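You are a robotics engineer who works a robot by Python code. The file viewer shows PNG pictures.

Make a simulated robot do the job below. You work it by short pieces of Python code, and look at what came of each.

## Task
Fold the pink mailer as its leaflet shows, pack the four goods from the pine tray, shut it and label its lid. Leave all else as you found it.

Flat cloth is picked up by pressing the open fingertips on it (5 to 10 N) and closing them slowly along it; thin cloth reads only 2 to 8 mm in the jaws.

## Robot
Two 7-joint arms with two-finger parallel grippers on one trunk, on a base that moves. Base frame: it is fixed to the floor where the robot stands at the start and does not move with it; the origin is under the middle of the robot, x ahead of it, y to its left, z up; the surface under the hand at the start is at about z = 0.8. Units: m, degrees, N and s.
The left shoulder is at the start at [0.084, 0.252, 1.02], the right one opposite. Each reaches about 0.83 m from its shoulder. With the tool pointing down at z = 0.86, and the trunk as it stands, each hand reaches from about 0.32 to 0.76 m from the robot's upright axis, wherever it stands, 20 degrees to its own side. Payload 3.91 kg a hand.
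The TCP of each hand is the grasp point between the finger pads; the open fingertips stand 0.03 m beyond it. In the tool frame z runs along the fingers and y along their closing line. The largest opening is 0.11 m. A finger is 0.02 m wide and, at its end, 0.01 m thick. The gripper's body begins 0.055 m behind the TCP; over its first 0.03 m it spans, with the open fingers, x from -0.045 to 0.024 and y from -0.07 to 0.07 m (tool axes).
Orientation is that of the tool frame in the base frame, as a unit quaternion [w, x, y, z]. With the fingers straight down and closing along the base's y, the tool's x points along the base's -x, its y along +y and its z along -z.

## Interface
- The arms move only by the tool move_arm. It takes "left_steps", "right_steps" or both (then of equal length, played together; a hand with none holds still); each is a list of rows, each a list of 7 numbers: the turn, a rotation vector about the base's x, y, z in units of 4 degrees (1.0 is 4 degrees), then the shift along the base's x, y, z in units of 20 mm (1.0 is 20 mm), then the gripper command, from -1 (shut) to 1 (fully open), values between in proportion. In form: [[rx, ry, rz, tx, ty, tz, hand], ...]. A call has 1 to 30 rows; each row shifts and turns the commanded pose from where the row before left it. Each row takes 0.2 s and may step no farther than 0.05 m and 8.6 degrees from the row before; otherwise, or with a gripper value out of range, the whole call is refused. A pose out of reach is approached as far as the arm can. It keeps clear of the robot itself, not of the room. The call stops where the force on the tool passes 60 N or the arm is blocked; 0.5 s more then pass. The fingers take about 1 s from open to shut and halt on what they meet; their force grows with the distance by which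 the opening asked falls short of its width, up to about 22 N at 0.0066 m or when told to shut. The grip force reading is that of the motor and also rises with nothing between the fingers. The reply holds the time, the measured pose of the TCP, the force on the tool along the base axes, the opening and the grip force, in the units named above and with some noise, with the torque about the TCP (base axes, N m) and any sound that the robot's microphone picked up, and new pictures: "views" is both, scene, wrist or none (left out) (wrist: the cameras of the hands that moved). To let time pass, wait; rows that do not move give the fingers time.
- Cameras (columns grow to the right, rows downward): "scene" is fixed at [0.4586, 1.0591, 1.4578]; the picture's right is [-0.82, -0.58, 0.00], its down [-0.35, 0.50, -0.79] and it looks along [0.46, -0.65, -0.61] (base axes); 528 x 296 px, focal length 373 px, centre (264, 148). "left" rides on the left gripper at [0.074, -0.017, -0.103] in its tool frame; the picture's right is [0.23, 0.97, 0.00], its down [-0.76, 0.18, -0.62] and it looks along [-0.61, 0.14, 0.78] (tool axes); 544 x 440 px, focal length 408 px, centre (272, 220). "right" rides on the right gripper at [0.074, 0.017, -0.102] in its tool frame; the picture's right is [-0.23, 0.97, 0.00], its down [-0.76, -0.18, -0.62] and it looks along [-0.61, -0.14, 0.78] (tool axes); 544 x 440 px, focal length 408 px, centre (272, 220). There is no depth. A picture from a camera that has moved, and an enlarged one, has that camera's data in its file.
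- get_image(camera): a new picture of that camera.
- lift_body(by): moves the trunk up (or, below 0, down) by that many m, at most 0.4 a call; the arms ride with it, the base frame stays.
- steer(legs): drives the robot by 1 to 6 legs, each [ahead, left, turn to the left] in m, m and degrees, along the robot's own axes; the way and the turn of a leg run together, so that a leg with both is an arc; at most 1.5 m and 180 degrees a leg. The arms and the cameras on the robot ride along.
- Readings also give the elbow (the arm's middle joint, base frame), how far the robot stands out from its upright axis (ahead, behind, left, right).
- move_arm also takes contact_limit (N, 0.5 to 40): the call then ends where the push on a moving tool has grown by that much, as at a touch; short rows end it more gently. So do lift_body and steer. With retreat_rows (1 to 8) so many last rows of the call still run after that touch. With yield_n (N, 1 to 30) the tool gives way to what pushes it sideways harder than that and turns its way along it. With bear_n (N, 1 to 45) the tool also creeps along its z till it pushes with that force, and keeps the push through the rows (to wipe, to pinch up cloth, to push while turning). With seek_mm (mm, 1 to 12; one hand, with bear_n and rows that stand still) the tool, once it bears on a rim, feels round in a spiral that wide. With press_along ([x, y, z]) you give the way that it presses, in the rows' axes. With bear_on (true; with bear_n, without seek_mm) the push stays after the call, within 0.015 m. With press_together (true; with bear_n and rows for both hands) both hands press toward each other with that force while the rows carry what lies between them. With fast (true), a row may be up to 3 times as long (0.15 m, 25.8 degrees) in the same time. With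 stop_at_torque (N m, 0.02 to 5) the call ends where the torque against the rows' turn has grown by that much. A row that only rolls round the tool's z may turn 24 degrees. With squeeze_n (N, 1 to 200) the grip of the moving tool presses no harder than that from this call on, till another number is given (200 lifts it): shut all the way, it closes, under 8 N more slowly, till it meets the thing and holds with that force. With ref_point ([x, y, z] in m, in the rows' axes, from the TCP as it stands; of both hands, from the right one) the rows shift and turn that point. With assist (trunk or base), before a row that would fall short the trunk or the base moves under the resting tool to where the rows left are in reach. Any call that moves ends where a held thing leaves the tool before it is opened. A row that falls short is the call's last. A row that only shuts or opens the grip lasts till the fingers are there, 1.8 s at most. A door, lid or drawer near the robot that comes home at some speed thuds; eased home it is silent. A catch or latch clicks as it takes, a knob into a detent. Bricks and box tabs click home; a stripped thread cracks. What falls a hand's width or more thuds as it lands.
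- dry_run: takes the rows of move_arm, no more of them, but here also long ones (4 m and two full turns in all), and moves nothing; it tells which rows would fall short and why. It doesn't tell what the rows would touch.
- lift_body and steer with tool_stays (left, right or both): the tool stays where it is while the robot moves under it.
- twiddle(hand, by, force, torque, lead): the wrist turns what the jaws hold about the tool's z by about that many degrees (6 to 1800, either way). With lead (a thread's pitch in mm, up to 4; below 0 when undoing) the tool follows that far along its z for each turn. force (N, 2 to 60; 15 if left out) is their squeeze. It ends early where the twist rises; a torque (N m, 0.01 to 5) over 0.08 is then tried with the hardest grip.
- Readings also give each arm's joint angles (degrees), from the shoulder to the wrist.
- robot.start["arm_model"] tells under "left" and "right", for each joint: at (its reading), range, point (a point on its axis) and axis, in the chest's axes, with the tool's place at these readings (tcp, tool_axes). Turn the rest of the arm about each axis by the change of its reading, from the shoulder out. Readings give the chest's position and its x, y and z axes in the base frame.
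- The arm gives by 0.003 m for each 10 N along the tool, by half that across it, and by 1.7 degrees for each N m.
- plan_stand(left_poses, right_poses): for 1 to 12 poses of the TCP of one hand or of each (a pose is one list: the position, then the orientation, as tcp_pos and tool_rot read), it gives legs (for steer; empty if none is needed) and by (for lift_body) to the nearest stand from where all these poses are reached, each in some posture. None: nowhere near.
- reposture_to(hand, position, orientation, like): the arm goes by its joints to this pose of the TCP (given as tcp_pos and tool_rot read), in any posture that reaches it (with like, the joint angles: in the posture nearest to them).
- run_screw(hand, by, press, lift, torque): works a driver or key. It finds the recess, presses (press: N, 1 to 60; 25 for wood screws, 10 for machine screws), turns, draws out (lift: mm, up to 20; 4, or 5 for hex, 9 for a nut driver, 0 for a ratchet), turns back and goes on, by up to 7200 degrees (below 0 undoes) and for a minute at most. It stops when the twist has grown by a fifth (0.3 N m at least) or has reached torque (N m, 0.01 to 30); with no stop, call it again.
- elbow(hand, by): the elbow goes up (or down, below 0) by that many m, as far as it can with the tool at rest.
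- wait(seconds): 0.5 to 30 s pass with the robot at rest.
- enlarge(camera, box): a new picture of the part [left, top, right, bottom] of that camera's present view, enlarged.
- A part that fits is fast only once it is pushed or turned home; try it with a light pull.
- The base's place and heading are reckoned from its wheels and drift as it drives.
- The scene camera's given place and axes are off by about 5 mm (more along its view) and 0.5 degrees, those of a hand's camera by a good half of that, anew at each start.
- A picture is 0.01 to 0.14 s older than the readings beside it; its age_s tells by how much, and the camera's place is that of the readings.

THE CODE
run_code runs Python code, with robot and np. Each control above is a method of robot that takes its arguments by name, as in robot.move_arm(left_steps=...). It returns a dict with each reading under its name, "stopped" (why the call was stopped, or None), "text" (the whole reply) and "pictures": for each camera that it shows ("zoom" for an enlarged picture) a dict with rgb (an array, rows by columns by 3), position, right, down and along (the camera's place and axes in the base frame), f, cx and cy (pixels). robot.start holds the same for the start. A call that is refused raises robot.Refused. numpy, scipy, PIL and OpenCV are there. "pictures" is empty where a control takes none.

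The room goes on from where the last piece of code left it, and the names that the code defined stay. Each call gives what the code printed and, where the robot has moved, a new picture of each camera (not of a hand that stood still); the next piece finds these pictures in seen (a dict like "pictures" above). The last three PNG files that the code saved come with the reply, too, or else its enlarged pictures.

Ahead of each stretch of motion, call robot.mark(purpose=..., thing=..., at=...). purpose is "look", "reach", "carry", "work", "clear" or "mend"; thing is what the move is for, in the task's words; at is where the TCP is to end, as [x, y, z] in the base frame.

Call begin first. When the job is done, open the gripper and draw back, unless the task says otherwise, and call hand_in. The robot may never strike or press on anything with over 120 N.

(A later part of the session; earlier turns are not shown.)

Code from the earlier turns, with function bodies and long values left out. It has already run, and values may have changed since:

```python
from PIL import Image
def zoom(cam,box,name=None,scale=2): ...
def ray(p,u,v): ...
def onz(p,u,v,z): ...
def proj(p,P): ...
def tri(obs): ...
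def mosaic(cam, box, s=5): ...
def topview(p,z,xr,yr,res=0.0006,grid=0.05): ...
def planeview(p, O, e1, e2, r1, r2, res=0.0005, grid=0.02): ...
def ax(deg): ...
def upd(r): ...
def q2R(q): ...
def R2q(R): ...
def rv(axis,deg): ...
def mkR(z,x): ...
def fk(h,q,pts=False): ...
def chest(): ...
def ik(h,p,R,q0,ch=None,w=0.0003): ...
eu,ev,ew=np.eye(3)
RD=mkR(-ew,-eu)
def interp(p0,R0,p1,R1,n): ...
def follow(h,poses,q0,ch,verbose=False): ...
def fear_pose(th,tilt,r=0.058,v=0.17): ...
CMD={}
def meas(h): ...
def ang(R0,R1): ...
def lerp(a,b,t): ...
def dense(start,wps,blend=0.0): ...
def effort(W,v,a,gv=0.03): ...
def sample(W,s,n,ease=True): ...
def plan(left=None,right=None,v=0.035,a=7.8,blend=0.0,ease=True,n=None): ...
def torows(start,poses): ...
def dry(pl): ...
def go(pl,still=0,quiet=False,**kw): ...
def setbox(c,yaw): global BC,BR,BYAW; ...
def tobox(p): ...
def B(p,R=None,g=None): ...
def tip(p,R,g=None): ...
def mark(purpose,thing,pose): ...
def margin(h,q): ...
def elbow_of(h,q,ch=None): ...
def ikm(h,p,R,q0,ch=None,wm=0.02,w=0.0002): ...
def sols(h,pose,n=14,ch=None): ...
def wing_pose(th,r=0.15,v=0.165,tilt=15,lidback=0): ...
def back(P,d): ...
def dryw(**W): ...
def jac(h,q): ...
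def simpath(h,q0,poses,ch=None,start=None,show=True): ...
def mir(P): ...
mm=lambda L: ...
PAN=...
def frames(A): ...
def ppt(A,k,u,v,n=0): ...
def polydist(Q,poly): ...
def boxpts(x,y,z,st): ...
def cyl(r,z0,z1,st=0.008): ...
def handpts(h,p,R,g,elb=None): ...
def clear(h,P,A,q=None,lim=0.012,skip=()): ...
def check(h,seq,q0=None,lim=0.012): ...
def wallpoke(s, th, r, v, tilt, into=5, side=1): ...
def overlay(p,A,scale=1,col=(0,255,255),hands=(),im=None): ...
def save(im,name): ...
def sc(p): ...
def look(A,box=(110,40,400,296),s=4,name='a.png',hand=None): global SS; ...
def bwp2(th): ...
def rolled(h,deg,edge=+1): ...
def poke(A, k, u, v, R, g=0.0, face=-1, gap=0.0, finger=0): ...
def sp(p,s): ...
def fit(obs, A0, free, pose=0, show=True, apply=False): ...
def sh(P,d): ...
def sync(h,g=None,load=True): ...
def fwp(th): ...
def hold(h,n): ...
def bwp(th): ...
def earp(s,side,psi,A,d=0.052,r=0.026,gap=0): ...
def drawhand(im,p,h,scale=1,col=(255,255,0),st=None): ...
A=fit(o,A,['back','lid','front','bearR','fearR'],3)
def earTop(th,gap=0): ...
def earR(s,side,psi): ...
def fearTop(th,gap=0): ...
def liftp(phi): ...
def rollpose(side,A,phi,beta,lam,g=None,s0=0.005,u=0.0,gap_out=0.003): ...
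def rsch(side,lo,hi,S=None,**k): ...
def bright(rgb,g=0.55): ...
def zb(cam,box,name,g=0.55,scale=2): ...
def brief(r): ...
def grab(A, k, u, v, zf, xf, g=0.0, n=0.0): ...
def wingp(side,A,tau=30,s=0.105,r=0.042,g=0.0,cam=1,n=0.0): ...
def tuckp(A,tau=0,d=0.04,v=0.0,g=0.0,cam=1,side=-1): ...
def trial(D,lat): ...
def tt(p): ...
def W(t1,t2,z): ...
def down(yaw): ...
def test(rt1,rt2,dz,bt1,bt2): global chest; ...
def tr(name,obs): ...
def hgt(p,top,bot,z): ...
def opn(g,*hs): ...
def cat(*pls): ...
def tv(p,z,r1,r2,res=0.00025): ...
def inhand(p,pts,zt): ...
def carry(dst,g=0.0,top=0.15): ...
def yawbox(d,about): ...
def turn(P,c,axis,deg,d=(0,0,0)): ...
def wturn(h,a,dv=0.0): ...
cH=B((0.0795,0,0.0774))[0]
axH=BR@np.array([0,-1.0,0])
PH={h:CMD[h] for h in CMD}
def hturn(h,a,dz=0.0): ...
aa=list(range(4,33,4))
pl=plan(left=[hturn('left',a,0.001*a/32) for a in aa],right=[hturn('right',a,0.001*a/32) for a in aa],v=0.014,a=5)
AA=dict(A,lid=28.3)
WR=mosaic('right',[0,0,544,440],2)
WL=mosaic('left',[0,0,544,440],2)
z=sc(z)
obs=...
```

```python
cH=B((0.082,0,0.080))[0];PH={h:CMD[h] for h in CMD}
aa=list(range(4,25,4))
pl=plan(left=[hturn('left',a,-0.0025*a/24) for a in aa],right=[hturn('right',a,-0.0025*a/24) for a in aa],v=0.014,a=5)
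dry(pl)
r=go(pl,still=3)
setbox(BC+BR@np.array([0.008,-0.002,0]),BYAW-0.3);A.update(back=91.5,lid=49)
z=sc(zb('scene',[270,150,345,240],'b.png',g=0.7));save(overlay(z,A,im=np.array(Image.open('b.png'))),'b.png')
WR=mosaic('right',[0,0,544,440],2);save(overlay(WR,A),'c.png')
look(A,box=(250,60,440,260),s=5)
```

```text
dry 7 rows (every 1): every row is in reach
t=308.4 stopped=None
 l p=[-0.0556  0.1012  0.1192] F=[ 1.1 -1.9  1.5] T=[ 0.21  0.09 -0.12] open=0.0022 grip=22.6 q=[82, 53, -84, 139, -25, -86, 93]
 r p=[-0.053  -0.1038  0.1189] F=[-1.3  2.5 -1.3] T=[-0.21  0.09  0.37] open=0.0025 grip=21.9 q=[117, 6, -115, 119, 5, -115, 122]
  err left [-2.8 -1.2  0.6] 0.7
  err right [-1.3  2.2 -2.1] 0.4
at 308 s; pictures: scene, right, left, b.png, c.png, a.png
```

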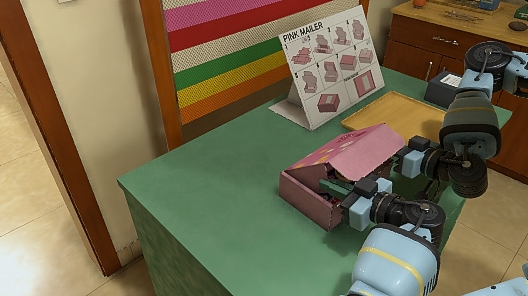

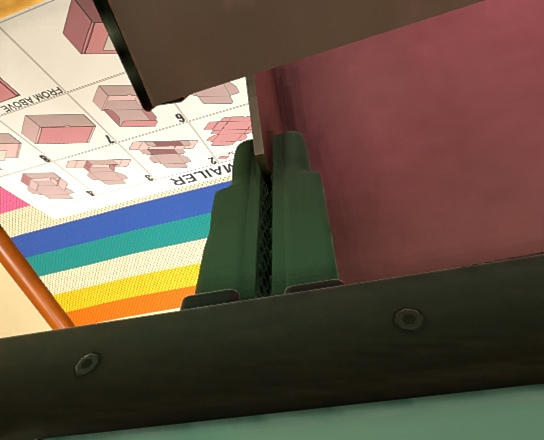

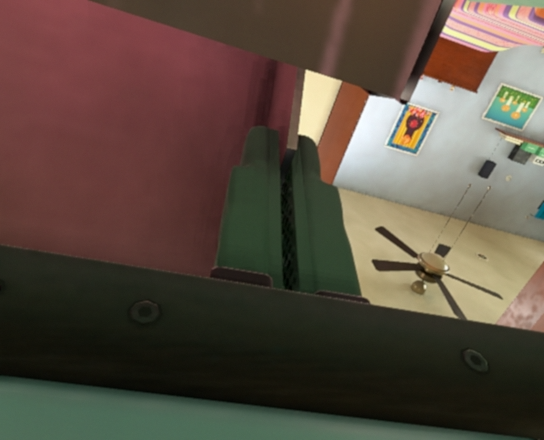

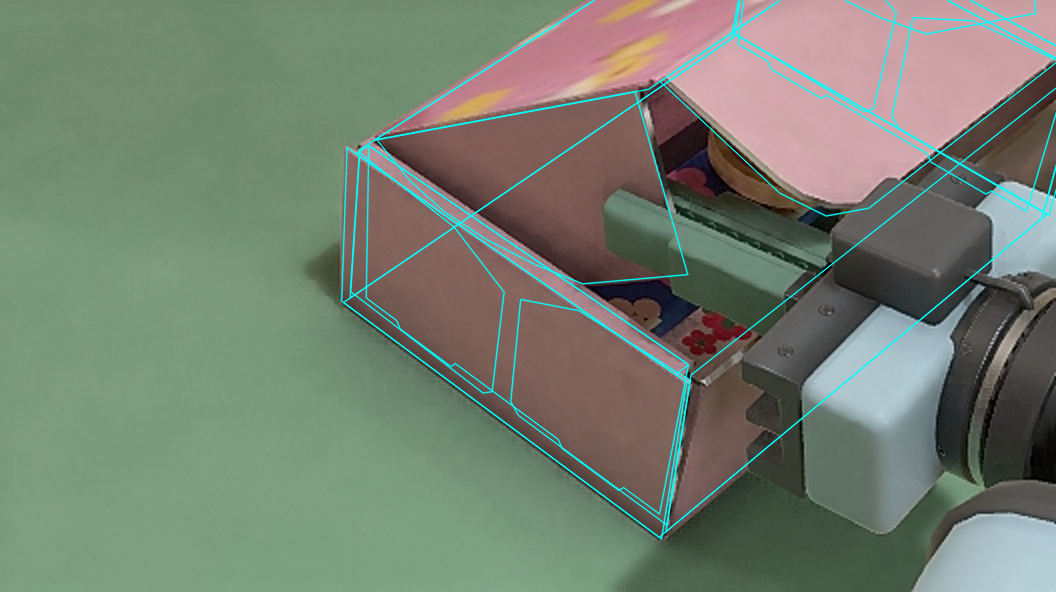

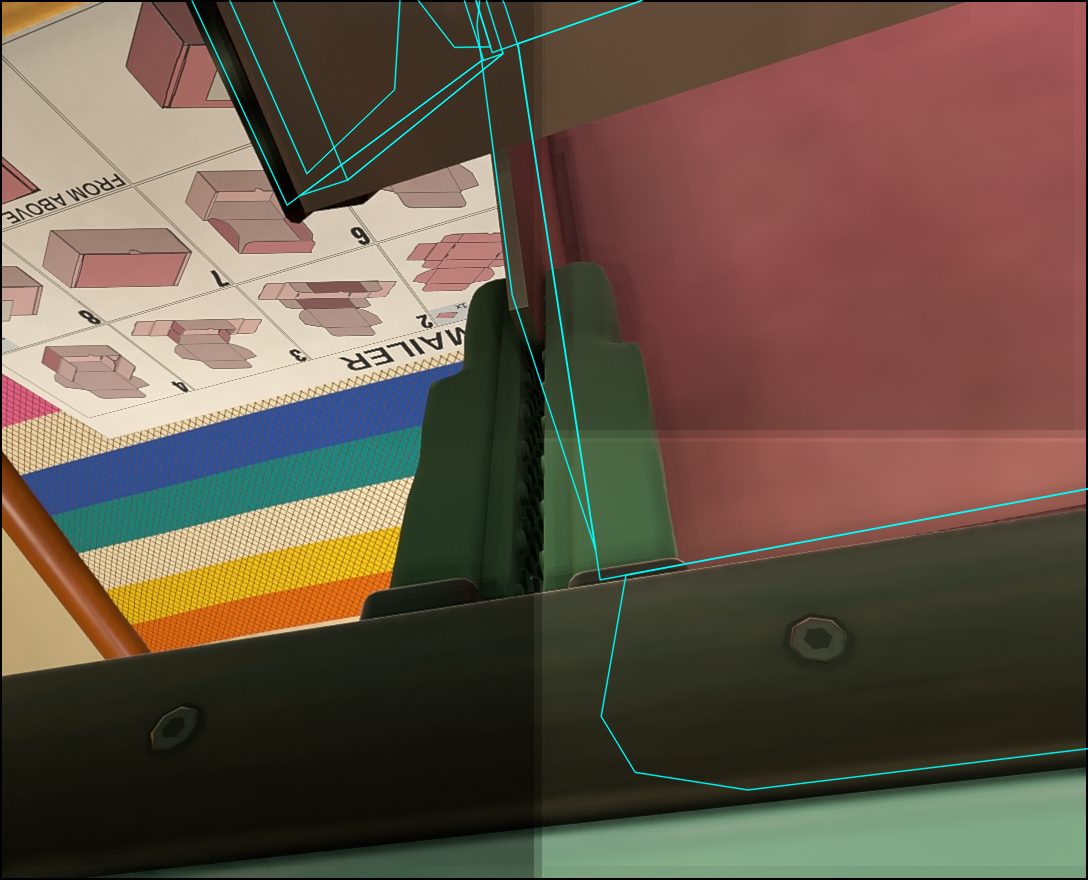

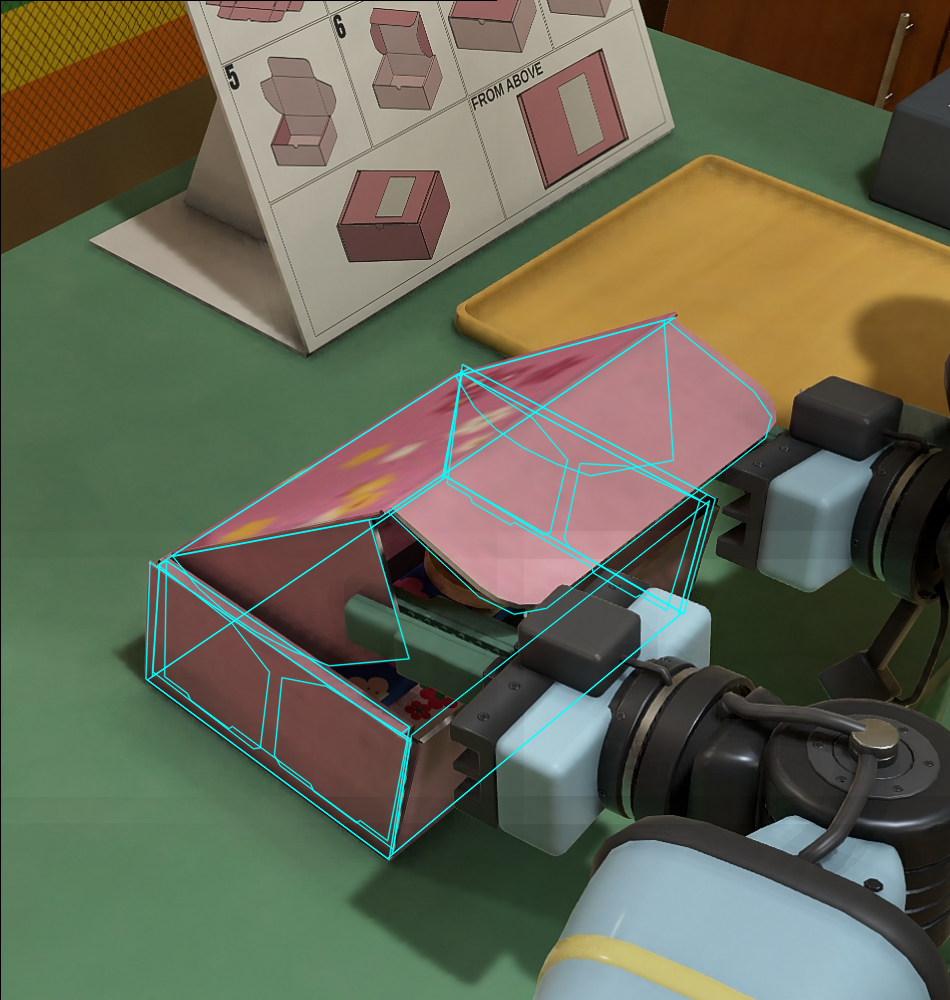

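```python
A.update(front=86.5,tuck=54)
def bpose(h):
    p,R=meas(h);return tobox(p+0.03*R[:,2]),BR.T@R
tL,RL=bpose('left');tR,RR=bpose('right');print(tL,tR)
def ori(pitch,yaw=0,roll=0):
    # pitch: degrees below level, pointing ahead; yaw about the upright; roll: lean about u
    return rv(eu,roll)@rv(ew,yaw)@rv(ev,-(90-pitch))@RD
RB=ori(82,0,-14)
print(RB[:,2])
def Bp(A,gap=0.0,s=0.108,v=0.05): return poke(A,'lid',0.1525+s,v,RB,0.0,face=-1,gap=gap)
lseq=[tip(tL-0.033*RL[:,2]+[0,0.002,0],rv(ew,-20)@RL,0.03),tip((-0.078,0.145,0.13),ori(22,-35),0.024),tip((-0.06,0.145,0.195),ori(50,-30),0.008),tip((-0.015,0.075,0.19),ori(75,-5,-12),0.0),Bp(A,0.012),Bp(A,0.002)]
p0={'left':[(CMD['left'][0],CMD['left'][1],0.028)]}
sv=CMD['left'];CMD['left']=p0['left'][0]
pl=plan(left=lseq,v=0.028,a=7,blend=0.012);CMD['left']=sv
print(len(pl['left']))
check('left',[(p,dict(A,wingL=89)) for p in pl['left']],lim=0.012)
dry(cat(p0,pl))
```

```text
[-0.0345  0.1043  0.1146] [-0.0309 -0.1033  0.1142]
[ 0.1392 -0.2396 -0.9609]
19
[-0.067  0.106  0.119] [82, 55, -84, 140, -24, -82, 94]  f+/wingL 9, body/tuck 6
[-0.076  0.108  0.121] [82, 60, -85, 142, -25, -74, 95]  f+/wingL 9
[-0.087  0.112  0.123] [82, 66, -86, 144, -26, -64, 96]  f+/wingL 9
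[-0.095  0.119  0.126] [84, 73, -87, 144, -26, -52, 98] ERR 0.004 
[-0.097  0.131  0.131] [89, 79, -87, 144, -18, -41, 94]  
[-0.099  0.145  0.136] [93, 84, -88, 142, -7, -29, 85]  
[-0.1    0.157  0.143] [100, 87, -89, 140, 18, -21, 63]  
[-0.095  0.159  0.159] [108, 86, -88, 140, 46, -28, 41]  
[-0.089  0.158  0.177] [113, 83, -85, 139, 61, -40, 34]  
[-0.084  0.156  0.195] [118, 79, -82, 136, 71, -51, 32]  
[-0.078  0.154  0.213] [122, 74, -80, 133, 78, -62, 32]  
[-0.068  0.143  0.218] [125, 68, -80, 129, 81, -68, 37]  
[-0.057  0.129  0.218] [126, 63, -81, 125, 83, -73, 43]  
[-0.047  0.114  0.218] [126, 57, -81, 120, 86, -76, 48]  
[-0.036  0.1    0.218] [127, 52, -81, 115, 89, -79, 52]  
[-0.025  0.086  0.217] [127, 48, -82, 109, 92, -82, 56]  
[-0.011  0.069  0.205] [126, 43, -83, 103, 94, -83, 58]  
[0.001 0.056 0.191] [125, 39, -84, 98, 95, -83, 58]  f+/lid 11
[-0.002  0.053  0.181] [124, 39, -84, 99, 95, -82, 59]  f+/lid 1, f-/lid 2
dry 20 rows (every 1): every row is in reach
at 308 s; pictures: scene
```

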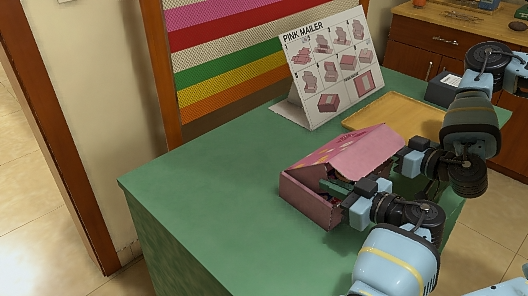

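```python
lseq[-1]=Bp(A,0.003)
CMD['left']=p0['left'][0];pl=plan(left=lseq,v=0.028,a=7,blend=0.012);CMD['left']=sv
mark('reach','top of the lid',lseq[-1])
r=go(cat(p0,pl),still=2)
A.update(wingL=88)
WL=mosaic('left',[0,0,544,440],2);save(overlay(WL,A),'c.png')
look(A,box=(250,60,440,260),s=5)
```

```text
t=313.3 stopped=None
 l p=[-0.0032  0.0497  0.1838] F=[ 0.5  0.4 -0. ] T=[ 0.   -0.01  0.  ] open=0.0000 grip=16.3 q=[124, 39, -83, 98, 95, -82, 59]
 r p=[-0.0599 -0.1032  0.1187] F=[ 0.5  0.1 -0.2] T=[-0.18  0.14  0.06] open=0.0025 grip=21.9 q=[117, 6, -115, 119, 5, -115, 122]
  err left [-1.9 -2.8  2.1] 0.6
at 313 s; pictures: scene, left, c.png, a.png
```

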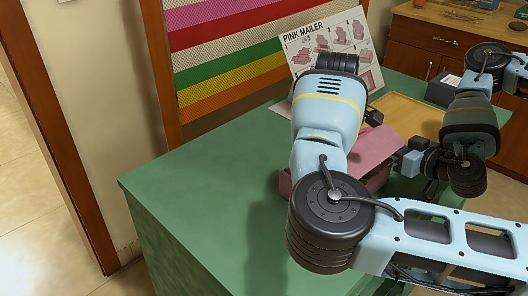

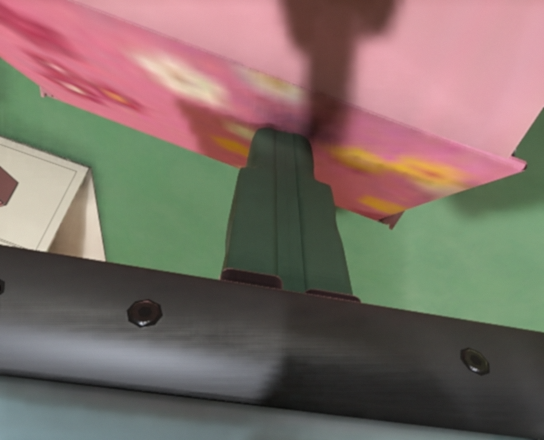

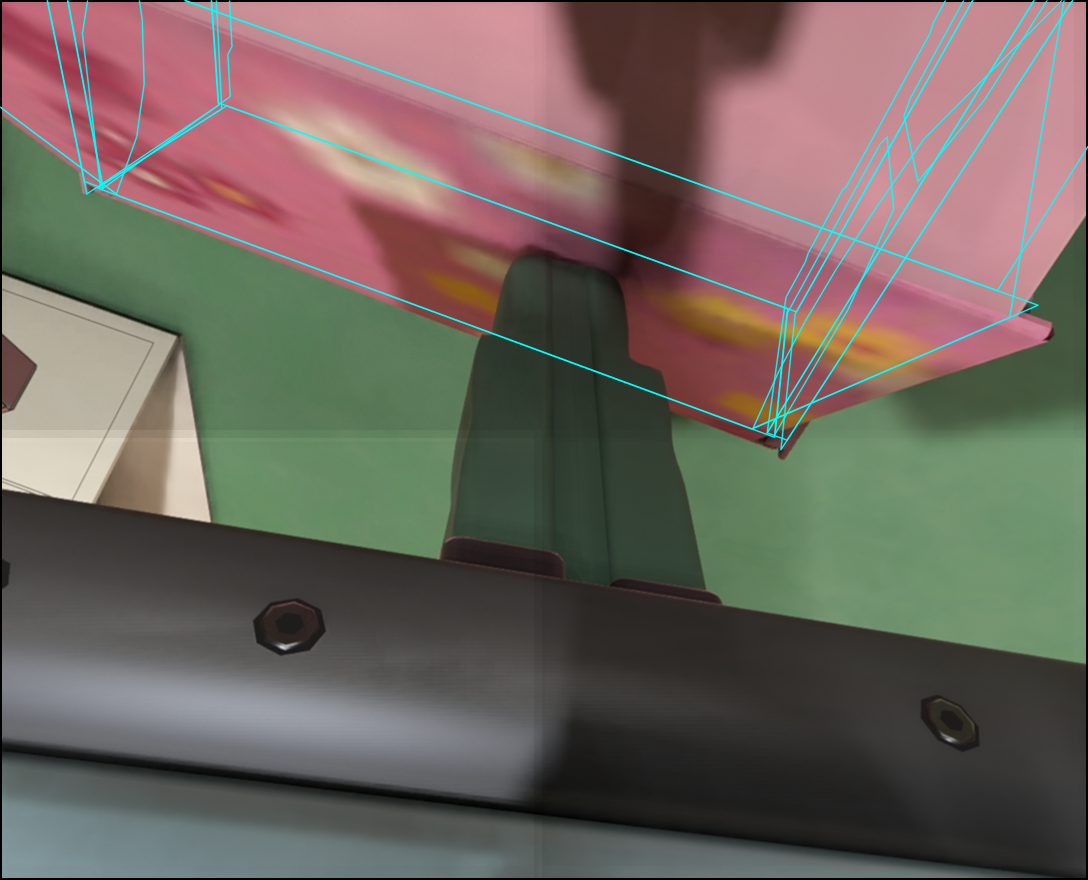

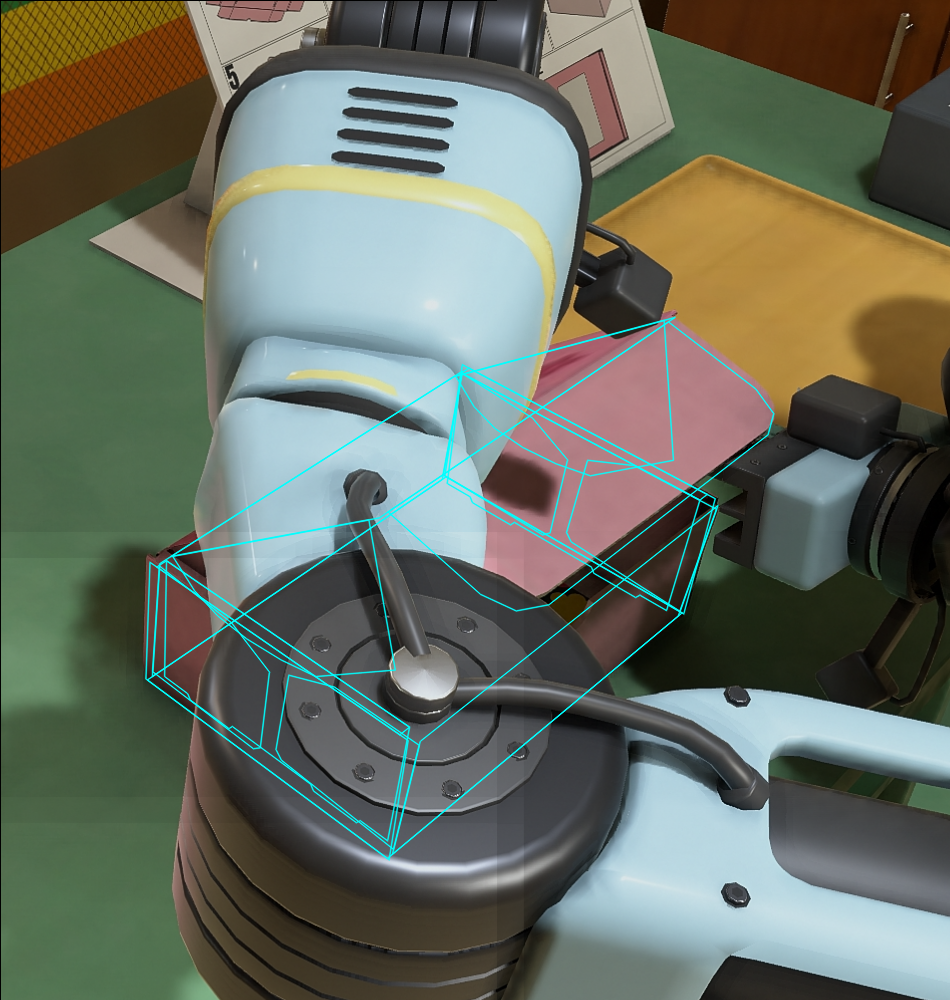

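```python
A.update(lid=47.5)
RA=ori(45,8)
def Ap(A,gap=0.0,d=0.047,v=-0.05,R=None): return poke(A,'tuck',0.3015+d,v,RA if R is None else R,0.0,face=-1,gap=gap)
tR,RR=bpose('right')
rseq=[tip(tR-0.035*RR[:,2]+[0,-0.003,0],rv(ew,15)@RR,0.03),tip((-0.082,-0.145,0.128),ori(20,22),0.022),tip((-0.098,-0.135,0.18),ori(40,18),0.006),tip((-0.098,-0.07,0.185),RA,0.0),Ap(A,0.006)]
p0={'right':[(CMD['right'][0],CMD['right'][1],0.028)]}
sv=CMD['right'];CMD['right']=p0['right'][0]
pl=plan(right=rseq,v=0.026,a=7,blend=0.012);CMD['right']=sv
print(len(pl['right']))
q=check('right',[(p,dict(A,wingR=89)) for p in pl['right']],lim=0.012)
dry(cat(p0,pl))
for l,t in((47.5,70),(47.5,90),(49,105),(55,110),(60,110),(65,107),(69,103)):
    AA=dict(A,lid=l,tuck=t);tp=ppt(AA,'tuck',0.372,0,-0.0015);ft=ppt(AA,'front',-0.1535,0,0.0015)
    print('lid',l,'tuck',t,'tuck tip',np.round(tp[[0,2]],4),'wall top',np.round(ft[[0,2]],4),clear('right',Ap(AA),AA,None,0.012))
```

```text
13
[-0.066 -0.106  0.122] [118, 8, -116, 122, 4, -114, 122]  f-/wingR 9, body/tuck 7
[-0.079 -0.109  0.123] [119, 10, -118, 127, 1, -111, 122]  f-/wingR 9
[-0.093 -0.115  0.125] [122, 13, -121, 133, -1, -107, 122]  
[-0.1   -0.131  0.13 ] [125, 18, -122, 138, 0, -100, 120]  
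[-0.106 -0.148  0.136] [130, 24, -123, 143, 3, -92, 117]  
[-0.111 -0.153  0.152] [135, 26, -119, 144, 15, -86, 115] ERR 0.005 
[-0.114 -0.148  0.171] [141, 25, -115, 144, 30, -83, 114]  
[-0.118 -0.144  0.191] [145, 25, -109, 142, 45, -80, 110]  
[-0.12  -0.125  0.201] [147, 21, -105, 137, 55, -81, 110]  
[-0.119 -0.101  0.203] [147, 15, -103, 132, 60, -83, 112]  
[-0.118 -0.077  0.205] [146, 10, -102, 126, 64, -85, 114]  
[-0.108 -0.059  0.202] [146, 7, -102, 122, 64, -84, 113]  f+/tuck 9, f-/tuck 9
[-0.102 -0.051  0.199] [145, 6, -102, 120, 64, -84, 112]  f+/tuck 5, f-/tuck 5
dry 14 rows (every 1): every row is in reach
lid 47.5 tuck 70 tuck tip [-0.1003  0.1424] wall top [-0.0797  0.0784] ['f+/tuck -0', 'f-/tuck -1']
lid 47.5 tuck 90 tuck tip [-0.0853  0.123 ] wall top [-0.0797  0.0784] ['f+/tuck 1', 'f-/tuck -0']
lid 49 tuck 105 tuck tip [-0.0711  0.1087] wall top [-0.0797  0.0784] ['f+/tuck 0', 'f-/tuck -1']
lid 55 tuck 110 tuck tip [-0.0677  0.0915] wall top [-0.0797  0.0784] ['f+/tuck 0', 'f-/tuck -1']
lid 60 tuck 110 tuck tip [-0.0683  0.0791] wall top [-0.0797  0.0784] ['f+/front 10', 'f+/tuck 0', 'f-/front 11', 'f-/tuck -1']
lid 65 tuck 107 tuck tip [-0.0716  0.067 ] wall top [-0.0797  0.0784] ['f+/front 0', 'f+/tuck 0', 'f-/front -1', 'f-/tuck -1']
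lid 69 tuck 103 tuck tip [-0.0754  0.0573] wall top [-0.0797  0.0784] ['f+/front -1', 'f+/tuck 0', 'f-/front -1', 'f-/tuck -1']
at 313 s; pictures: scene
```

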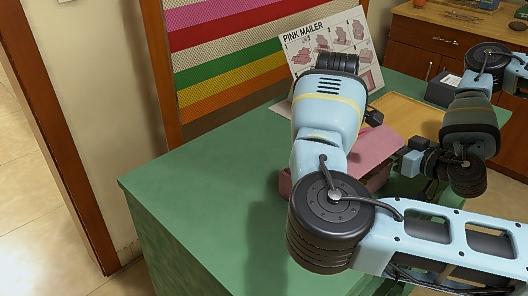

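```python
rseq[-1]=Ap(A,0.006,d=0.054);rseq[-2]=tip((-0.102,-0.07,0.183),RA,0.0)
CMD['right']=p0['right'][0];pl=plan(right=rseq,v=0.026,a=7,blend=0.012);CMD['right']=sv
mark('reach','tuck flap of the lid',rseq[-1])
r=go(cat(p0,pl),still=2)
A.update(wingR=88)
WL=mosaic('left',[0,0,544,440],2);save(overlay(WL,A),'c.png')
WR=mosaic('right',[0,0,544,440],2);save(overlay(WR,A),'b.png')
look(A,box=(250,60,440,260),s=5)
```

```text
t=316.9 stopped=None
 l p=[-0.0026  0.0496  0.1838] F=[-0.  -0.9  1.3] T=[-0.04 -0.01  0.02] open=0.0000 grip=16.9 q=[123, 39, -84, 98, 95, -82, 59]
 r p=[-0.1102 -0.0474  0.1979] F=[-0.3  0.5 -0.3] T=[ 0.01 -0.02  0.03] open=0.0000 grip=17.1 q=[141, 5, -100, 120, 62, -88, 112]
  err right [-0.9  4.2  0.5] 0.6
at 317 s; pictures: scene, right, c.png, b.png, a.png
```

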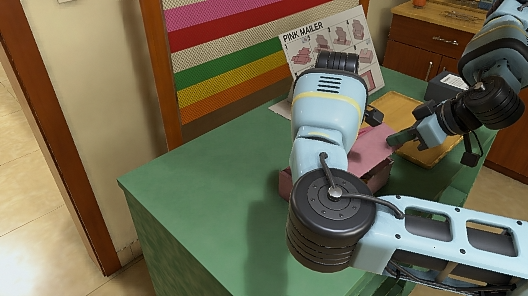

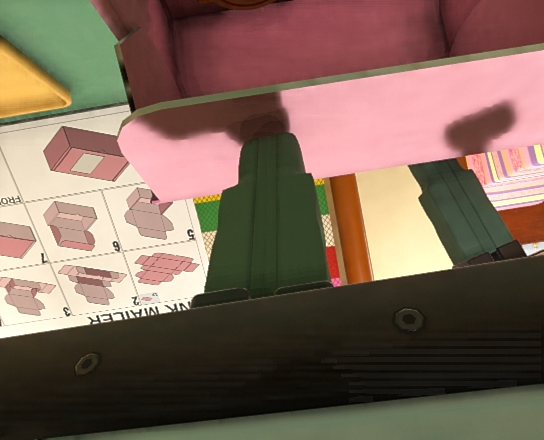

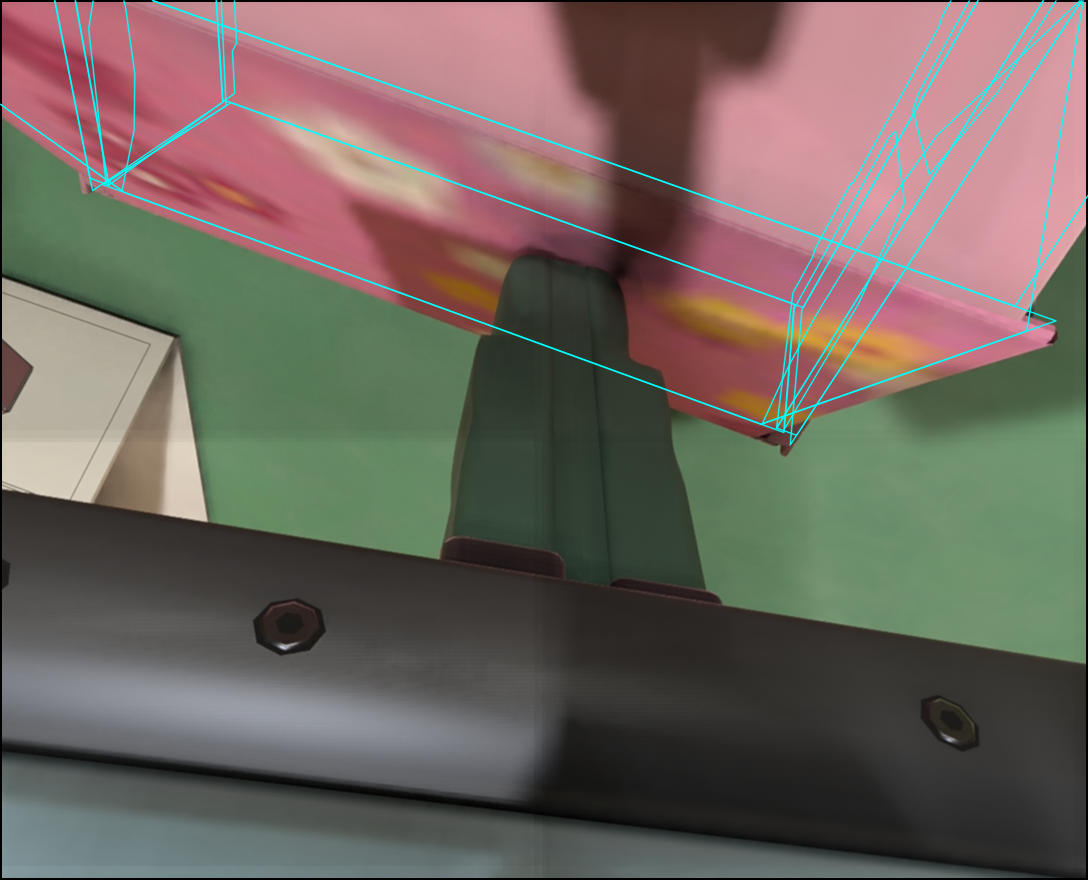

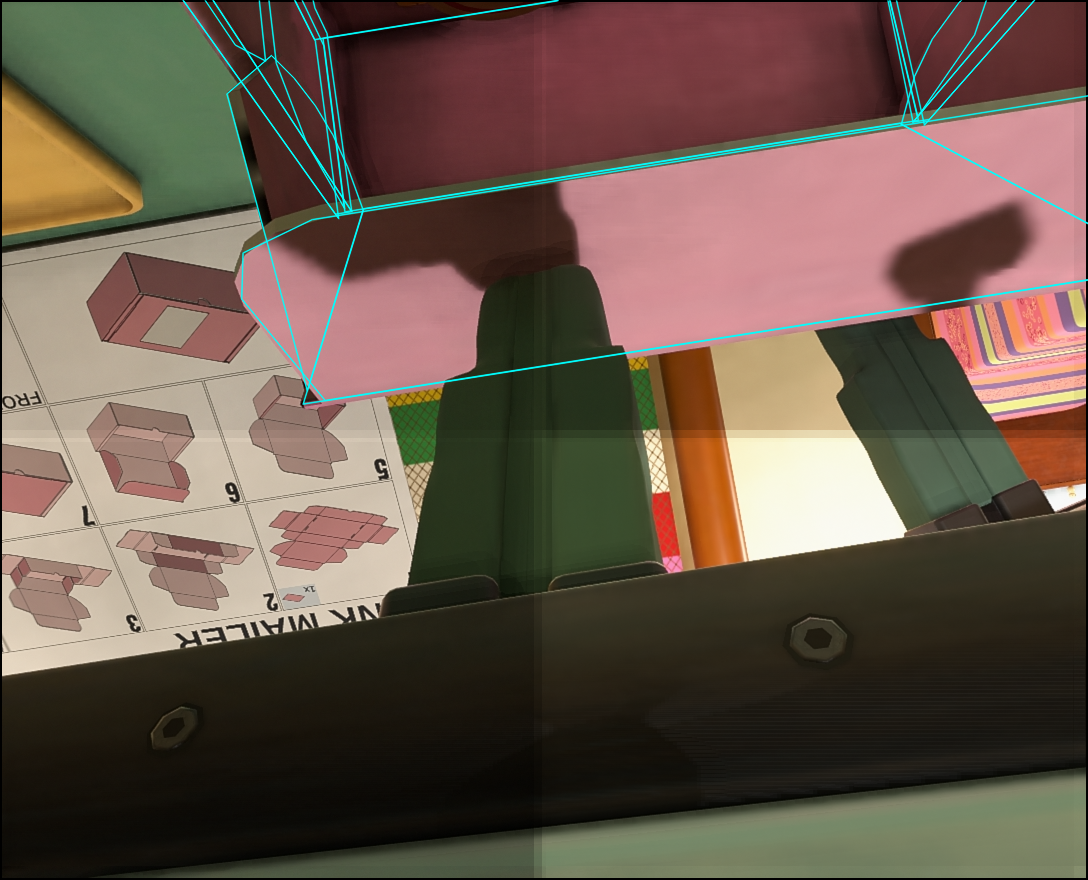

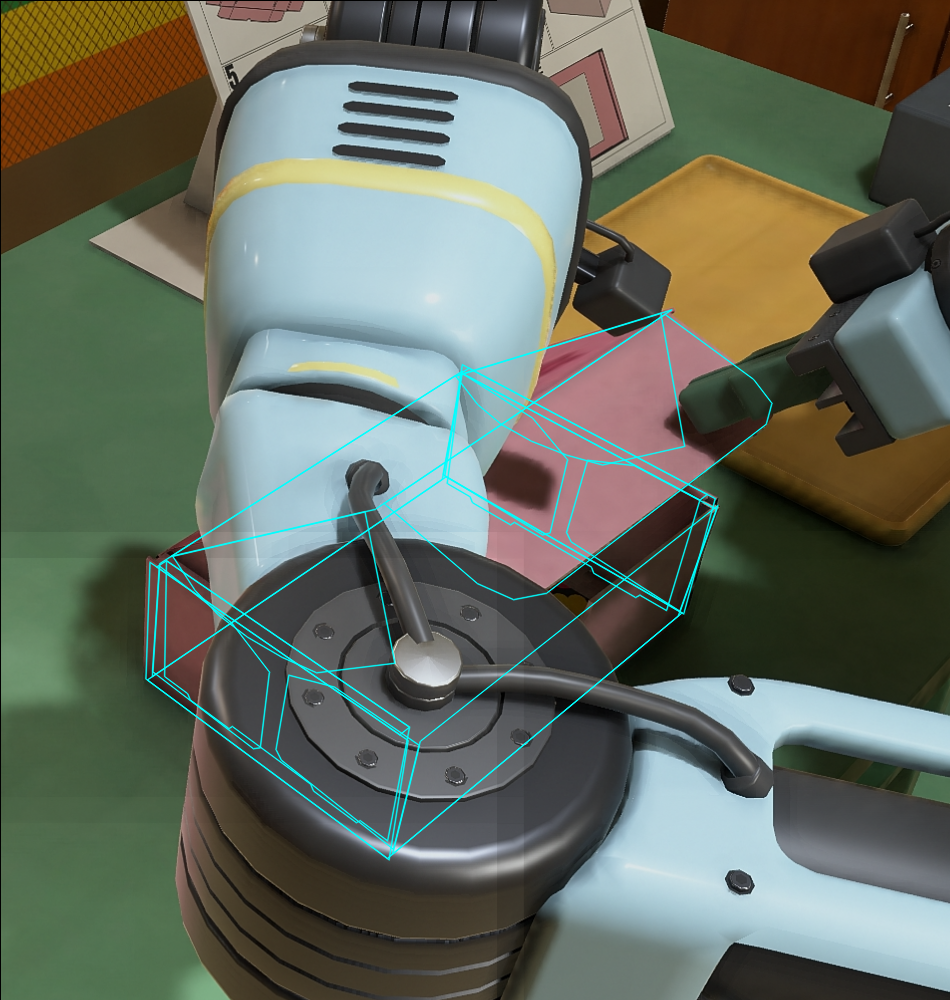

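```python
sync('left');sync('right')
print(np.round(tobox(Bp(A,0,s=0.111)[0]),4),np.round(tobox(meas('left')[0]),4))
def both(S,sB=0.111,vB=0.047):
    L=[Bp(dict(A,lid=l),0.0,s=sB,v=vB) for l,t,d,gp in S];R=[Ap(dict(A,lid=l,tuck=t),gp,d=d,v=-0.047) for l,t,d,gp in S]
    return {'left':L,'right':R}
def interp(K,n):
    K=np.array(K,float);x=np.linspace(0,len(K)-1,n+1)[1:]
    return [tuple(np.interp(a,np.arange(len(K)),K[:,j]) for j in range(K.shape[1])) for a in x]
S1_=interp([(47.5,54,0.054,0.006),(48,60,0.054,0),(49.5,73,0.053,0),(51,85,0.049,0),(53,96,0.044,0),(56,104,0.040,0)],13)
pl=both(S1_);dry(pl)
mark('work','tuck flap of the lid',pl['right'][-1])
r=go(pl,still=2)
A.update(lid=56,tuck=104)
WL=mosaic('left',[0,0,544,440],2);save(overlay(WL,A),'c.png')
WR=mosaic('right',[0,0,544,440],2);save(overlay(WR,A),'b.png')
look(A,box=(300,100,440,220),s=6)
```

```text
[-0.0041  0.0529  0.1835] [-0.0026  0.0496  0.1838]
dry 13 rows (every 1): every row is in reach
t=320.0 stopped=None
 l p=[-0.0131  0.0508  0.1691] F=[0.3 0.1 0.7] T=[ 0.   -0.02  0.  ] open=0.0000 grip=17.4 q=[122, 40, -84, 102, 93, -81, 61]
 r p=[-0.0912 -0.0482  0.135 ] F=[-1.7  0.4  1.5] T=[-0.01 -0.01  0.  ] open=0.0000 grip=17.0 q=[134, 4, -107, 117, 53, -85, 114]
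  err left [ 1.6  1.  -1.4] 0.3
  err right [ 1.2 -1.5 -1.6] 0.5
at 320 s; pictures: scene, right, left, c.png, b.png, a.png
```

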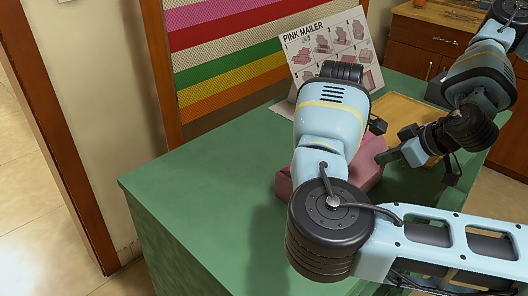

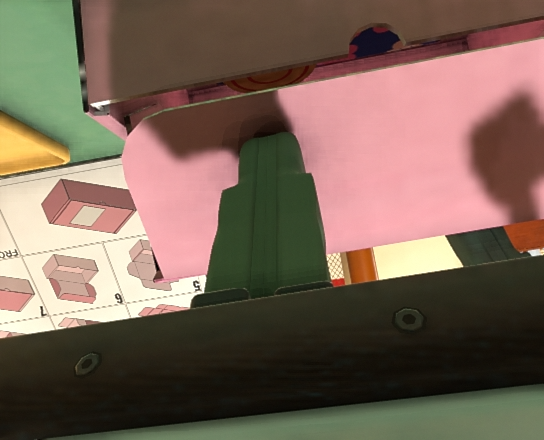

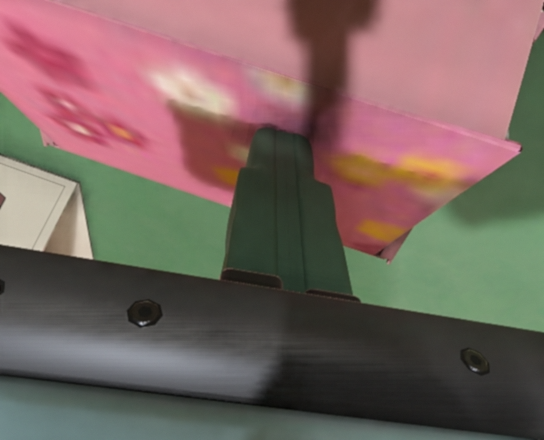

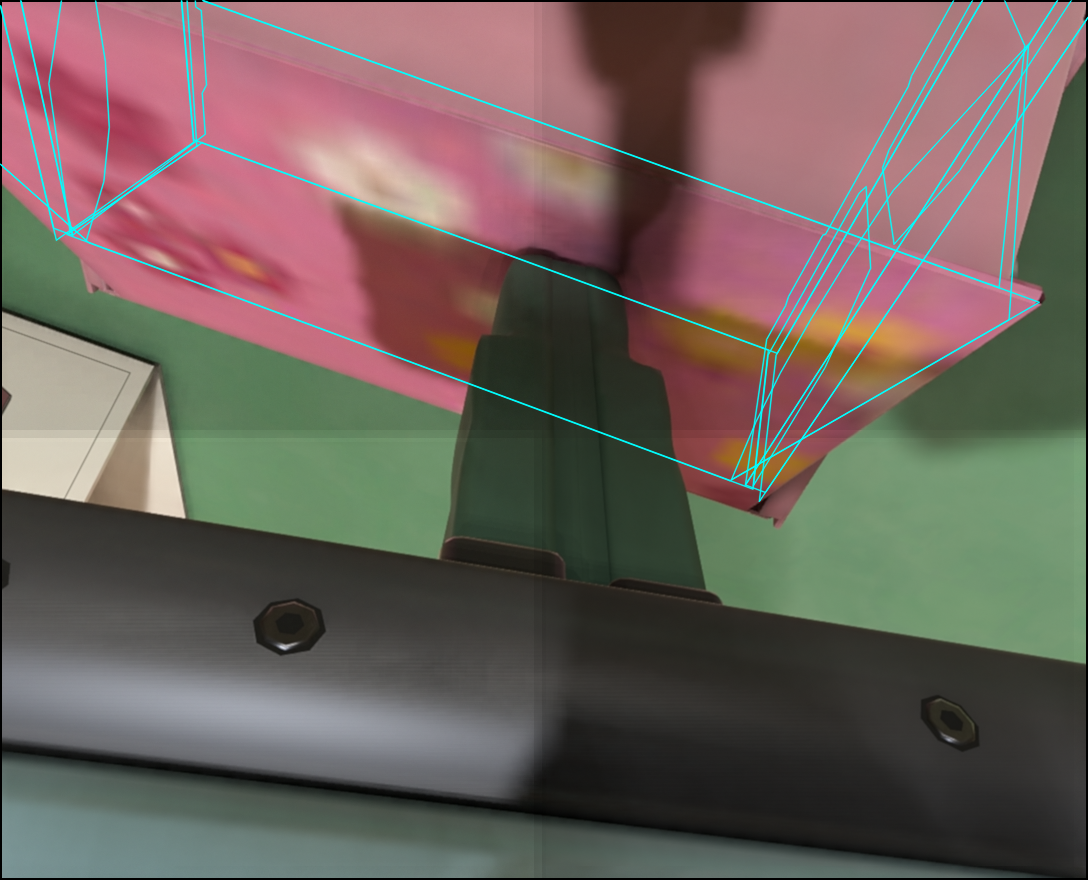

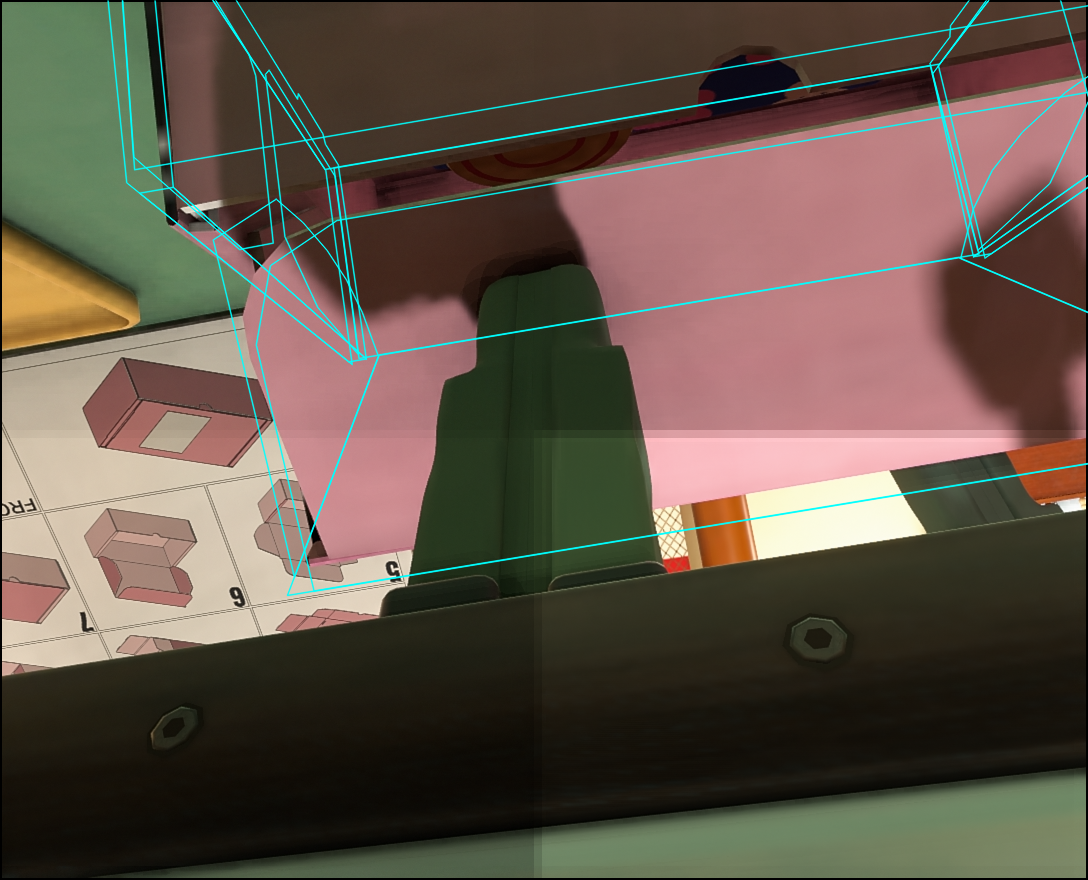

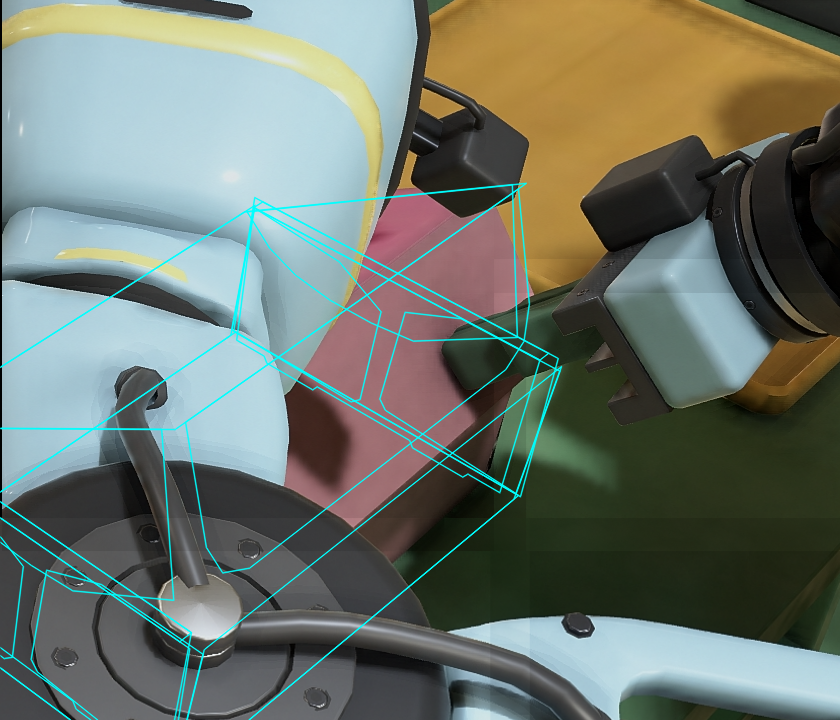

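```python
obs=[(WL,'sideR',77.5,-195.5,90,290,-1.5),(WL,'sideL',77.5,195.5,780,525,-1.5),(WL,'lid',301.5,107.5,1043,295,-1.5),
(WR,'sideR',-77.5,-195.5,168,222,-1.5),(WR,'front',-153.5,-115,182,210,-1.5),(WR,'front',-153.5,0,755,95,-1.5),(WR,'lid',301.5,-107.5,310,560,-1.5),(WR,'tuck',372,-82,322,222,-1.5),(WR,'tuck',352,-102,246,312,-1.5)]
A2=fit(obs,A,['lid','tuck','front'],pose=3)
A3=fit(obs,A,['lid','tuck','front','back'],pose=4)
c0,y0=BC.copy(),BYAW
A2=fit(obs,A,['lid','tuck','front'],pose=3,apply=True,show=False)
save(overlay(WL,A2),'c.png');save(overlay(WR,A2),'b.png');save(overlay(SS,A2),'a.png')
tp=ppt(A2,'tuck',0.372,0,-0.0015);ft=ppt(A2,'front',-0.1535,0,0.0015);print(tp,ft)
for h in('left','right'): print(h,clear(h,(*meas(h),0.0),A2,None,0.012),np.round(bpose(h)[0],4))
```

```text
{'back': 91.5, 'front': 87.9, 'fearR': 90.0, 'fearL': 90.0, 'sideL': 90.0, 'lid': 59.7, 'bearL': 90.0, 'bearR': 90.0, 'wingL': 88.0, 'wingR': 88.0, 'sideR': 90.0, 'spineR': 90.0, 'innerR': 90.0, 'spineL': 90.0, 'innerL': 90.0, 'tuck': 85.4} pose(u,v,yaw,w) [11.1  4.5  2.8] res [ -4.  -0.   2.  -3.  -8.  -7.   1.  -2.   2.  -1.   3.   1.   1.  -2.   2. -15.   8.  21.]
{'back': 92.8, 'front': 87.5, 'fearR': 90.0, 'fearL': 90.0, 'sideL': 90.0, 'lid': 58.1, 'bearL': 90.0, 'bearR': 90.0, 'wingL': 88.0, 'wingR': 88.0, 'sideR': 90.0, 'spineR': 90.0, 'innerR': 90.0, 'spineL': 90.0, 'innerL': 90.0, 'tuck': 86.4} pose(u,v,yaw,w) [11.9  4.3  2.7 -0.1] res [ -4.   1.  -0.  -2.  -7.  -8.   2.  -1.   2.  -2.   3.   1.  -0.   1.   3. -15.   7.  21.]
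[-0.0961  0.      0.0912] [-0.0778  0.      0.0785]
left ['f+/lid 1', 'f-/lid 3'] [-0.0179  0.04    0.1403]
right ['f+/tuck -0', 'f-/tuck -1'] [-0.0837 -0.0458  0.1137]
at 320 s; pictures: c.png, b.png, a.png
```

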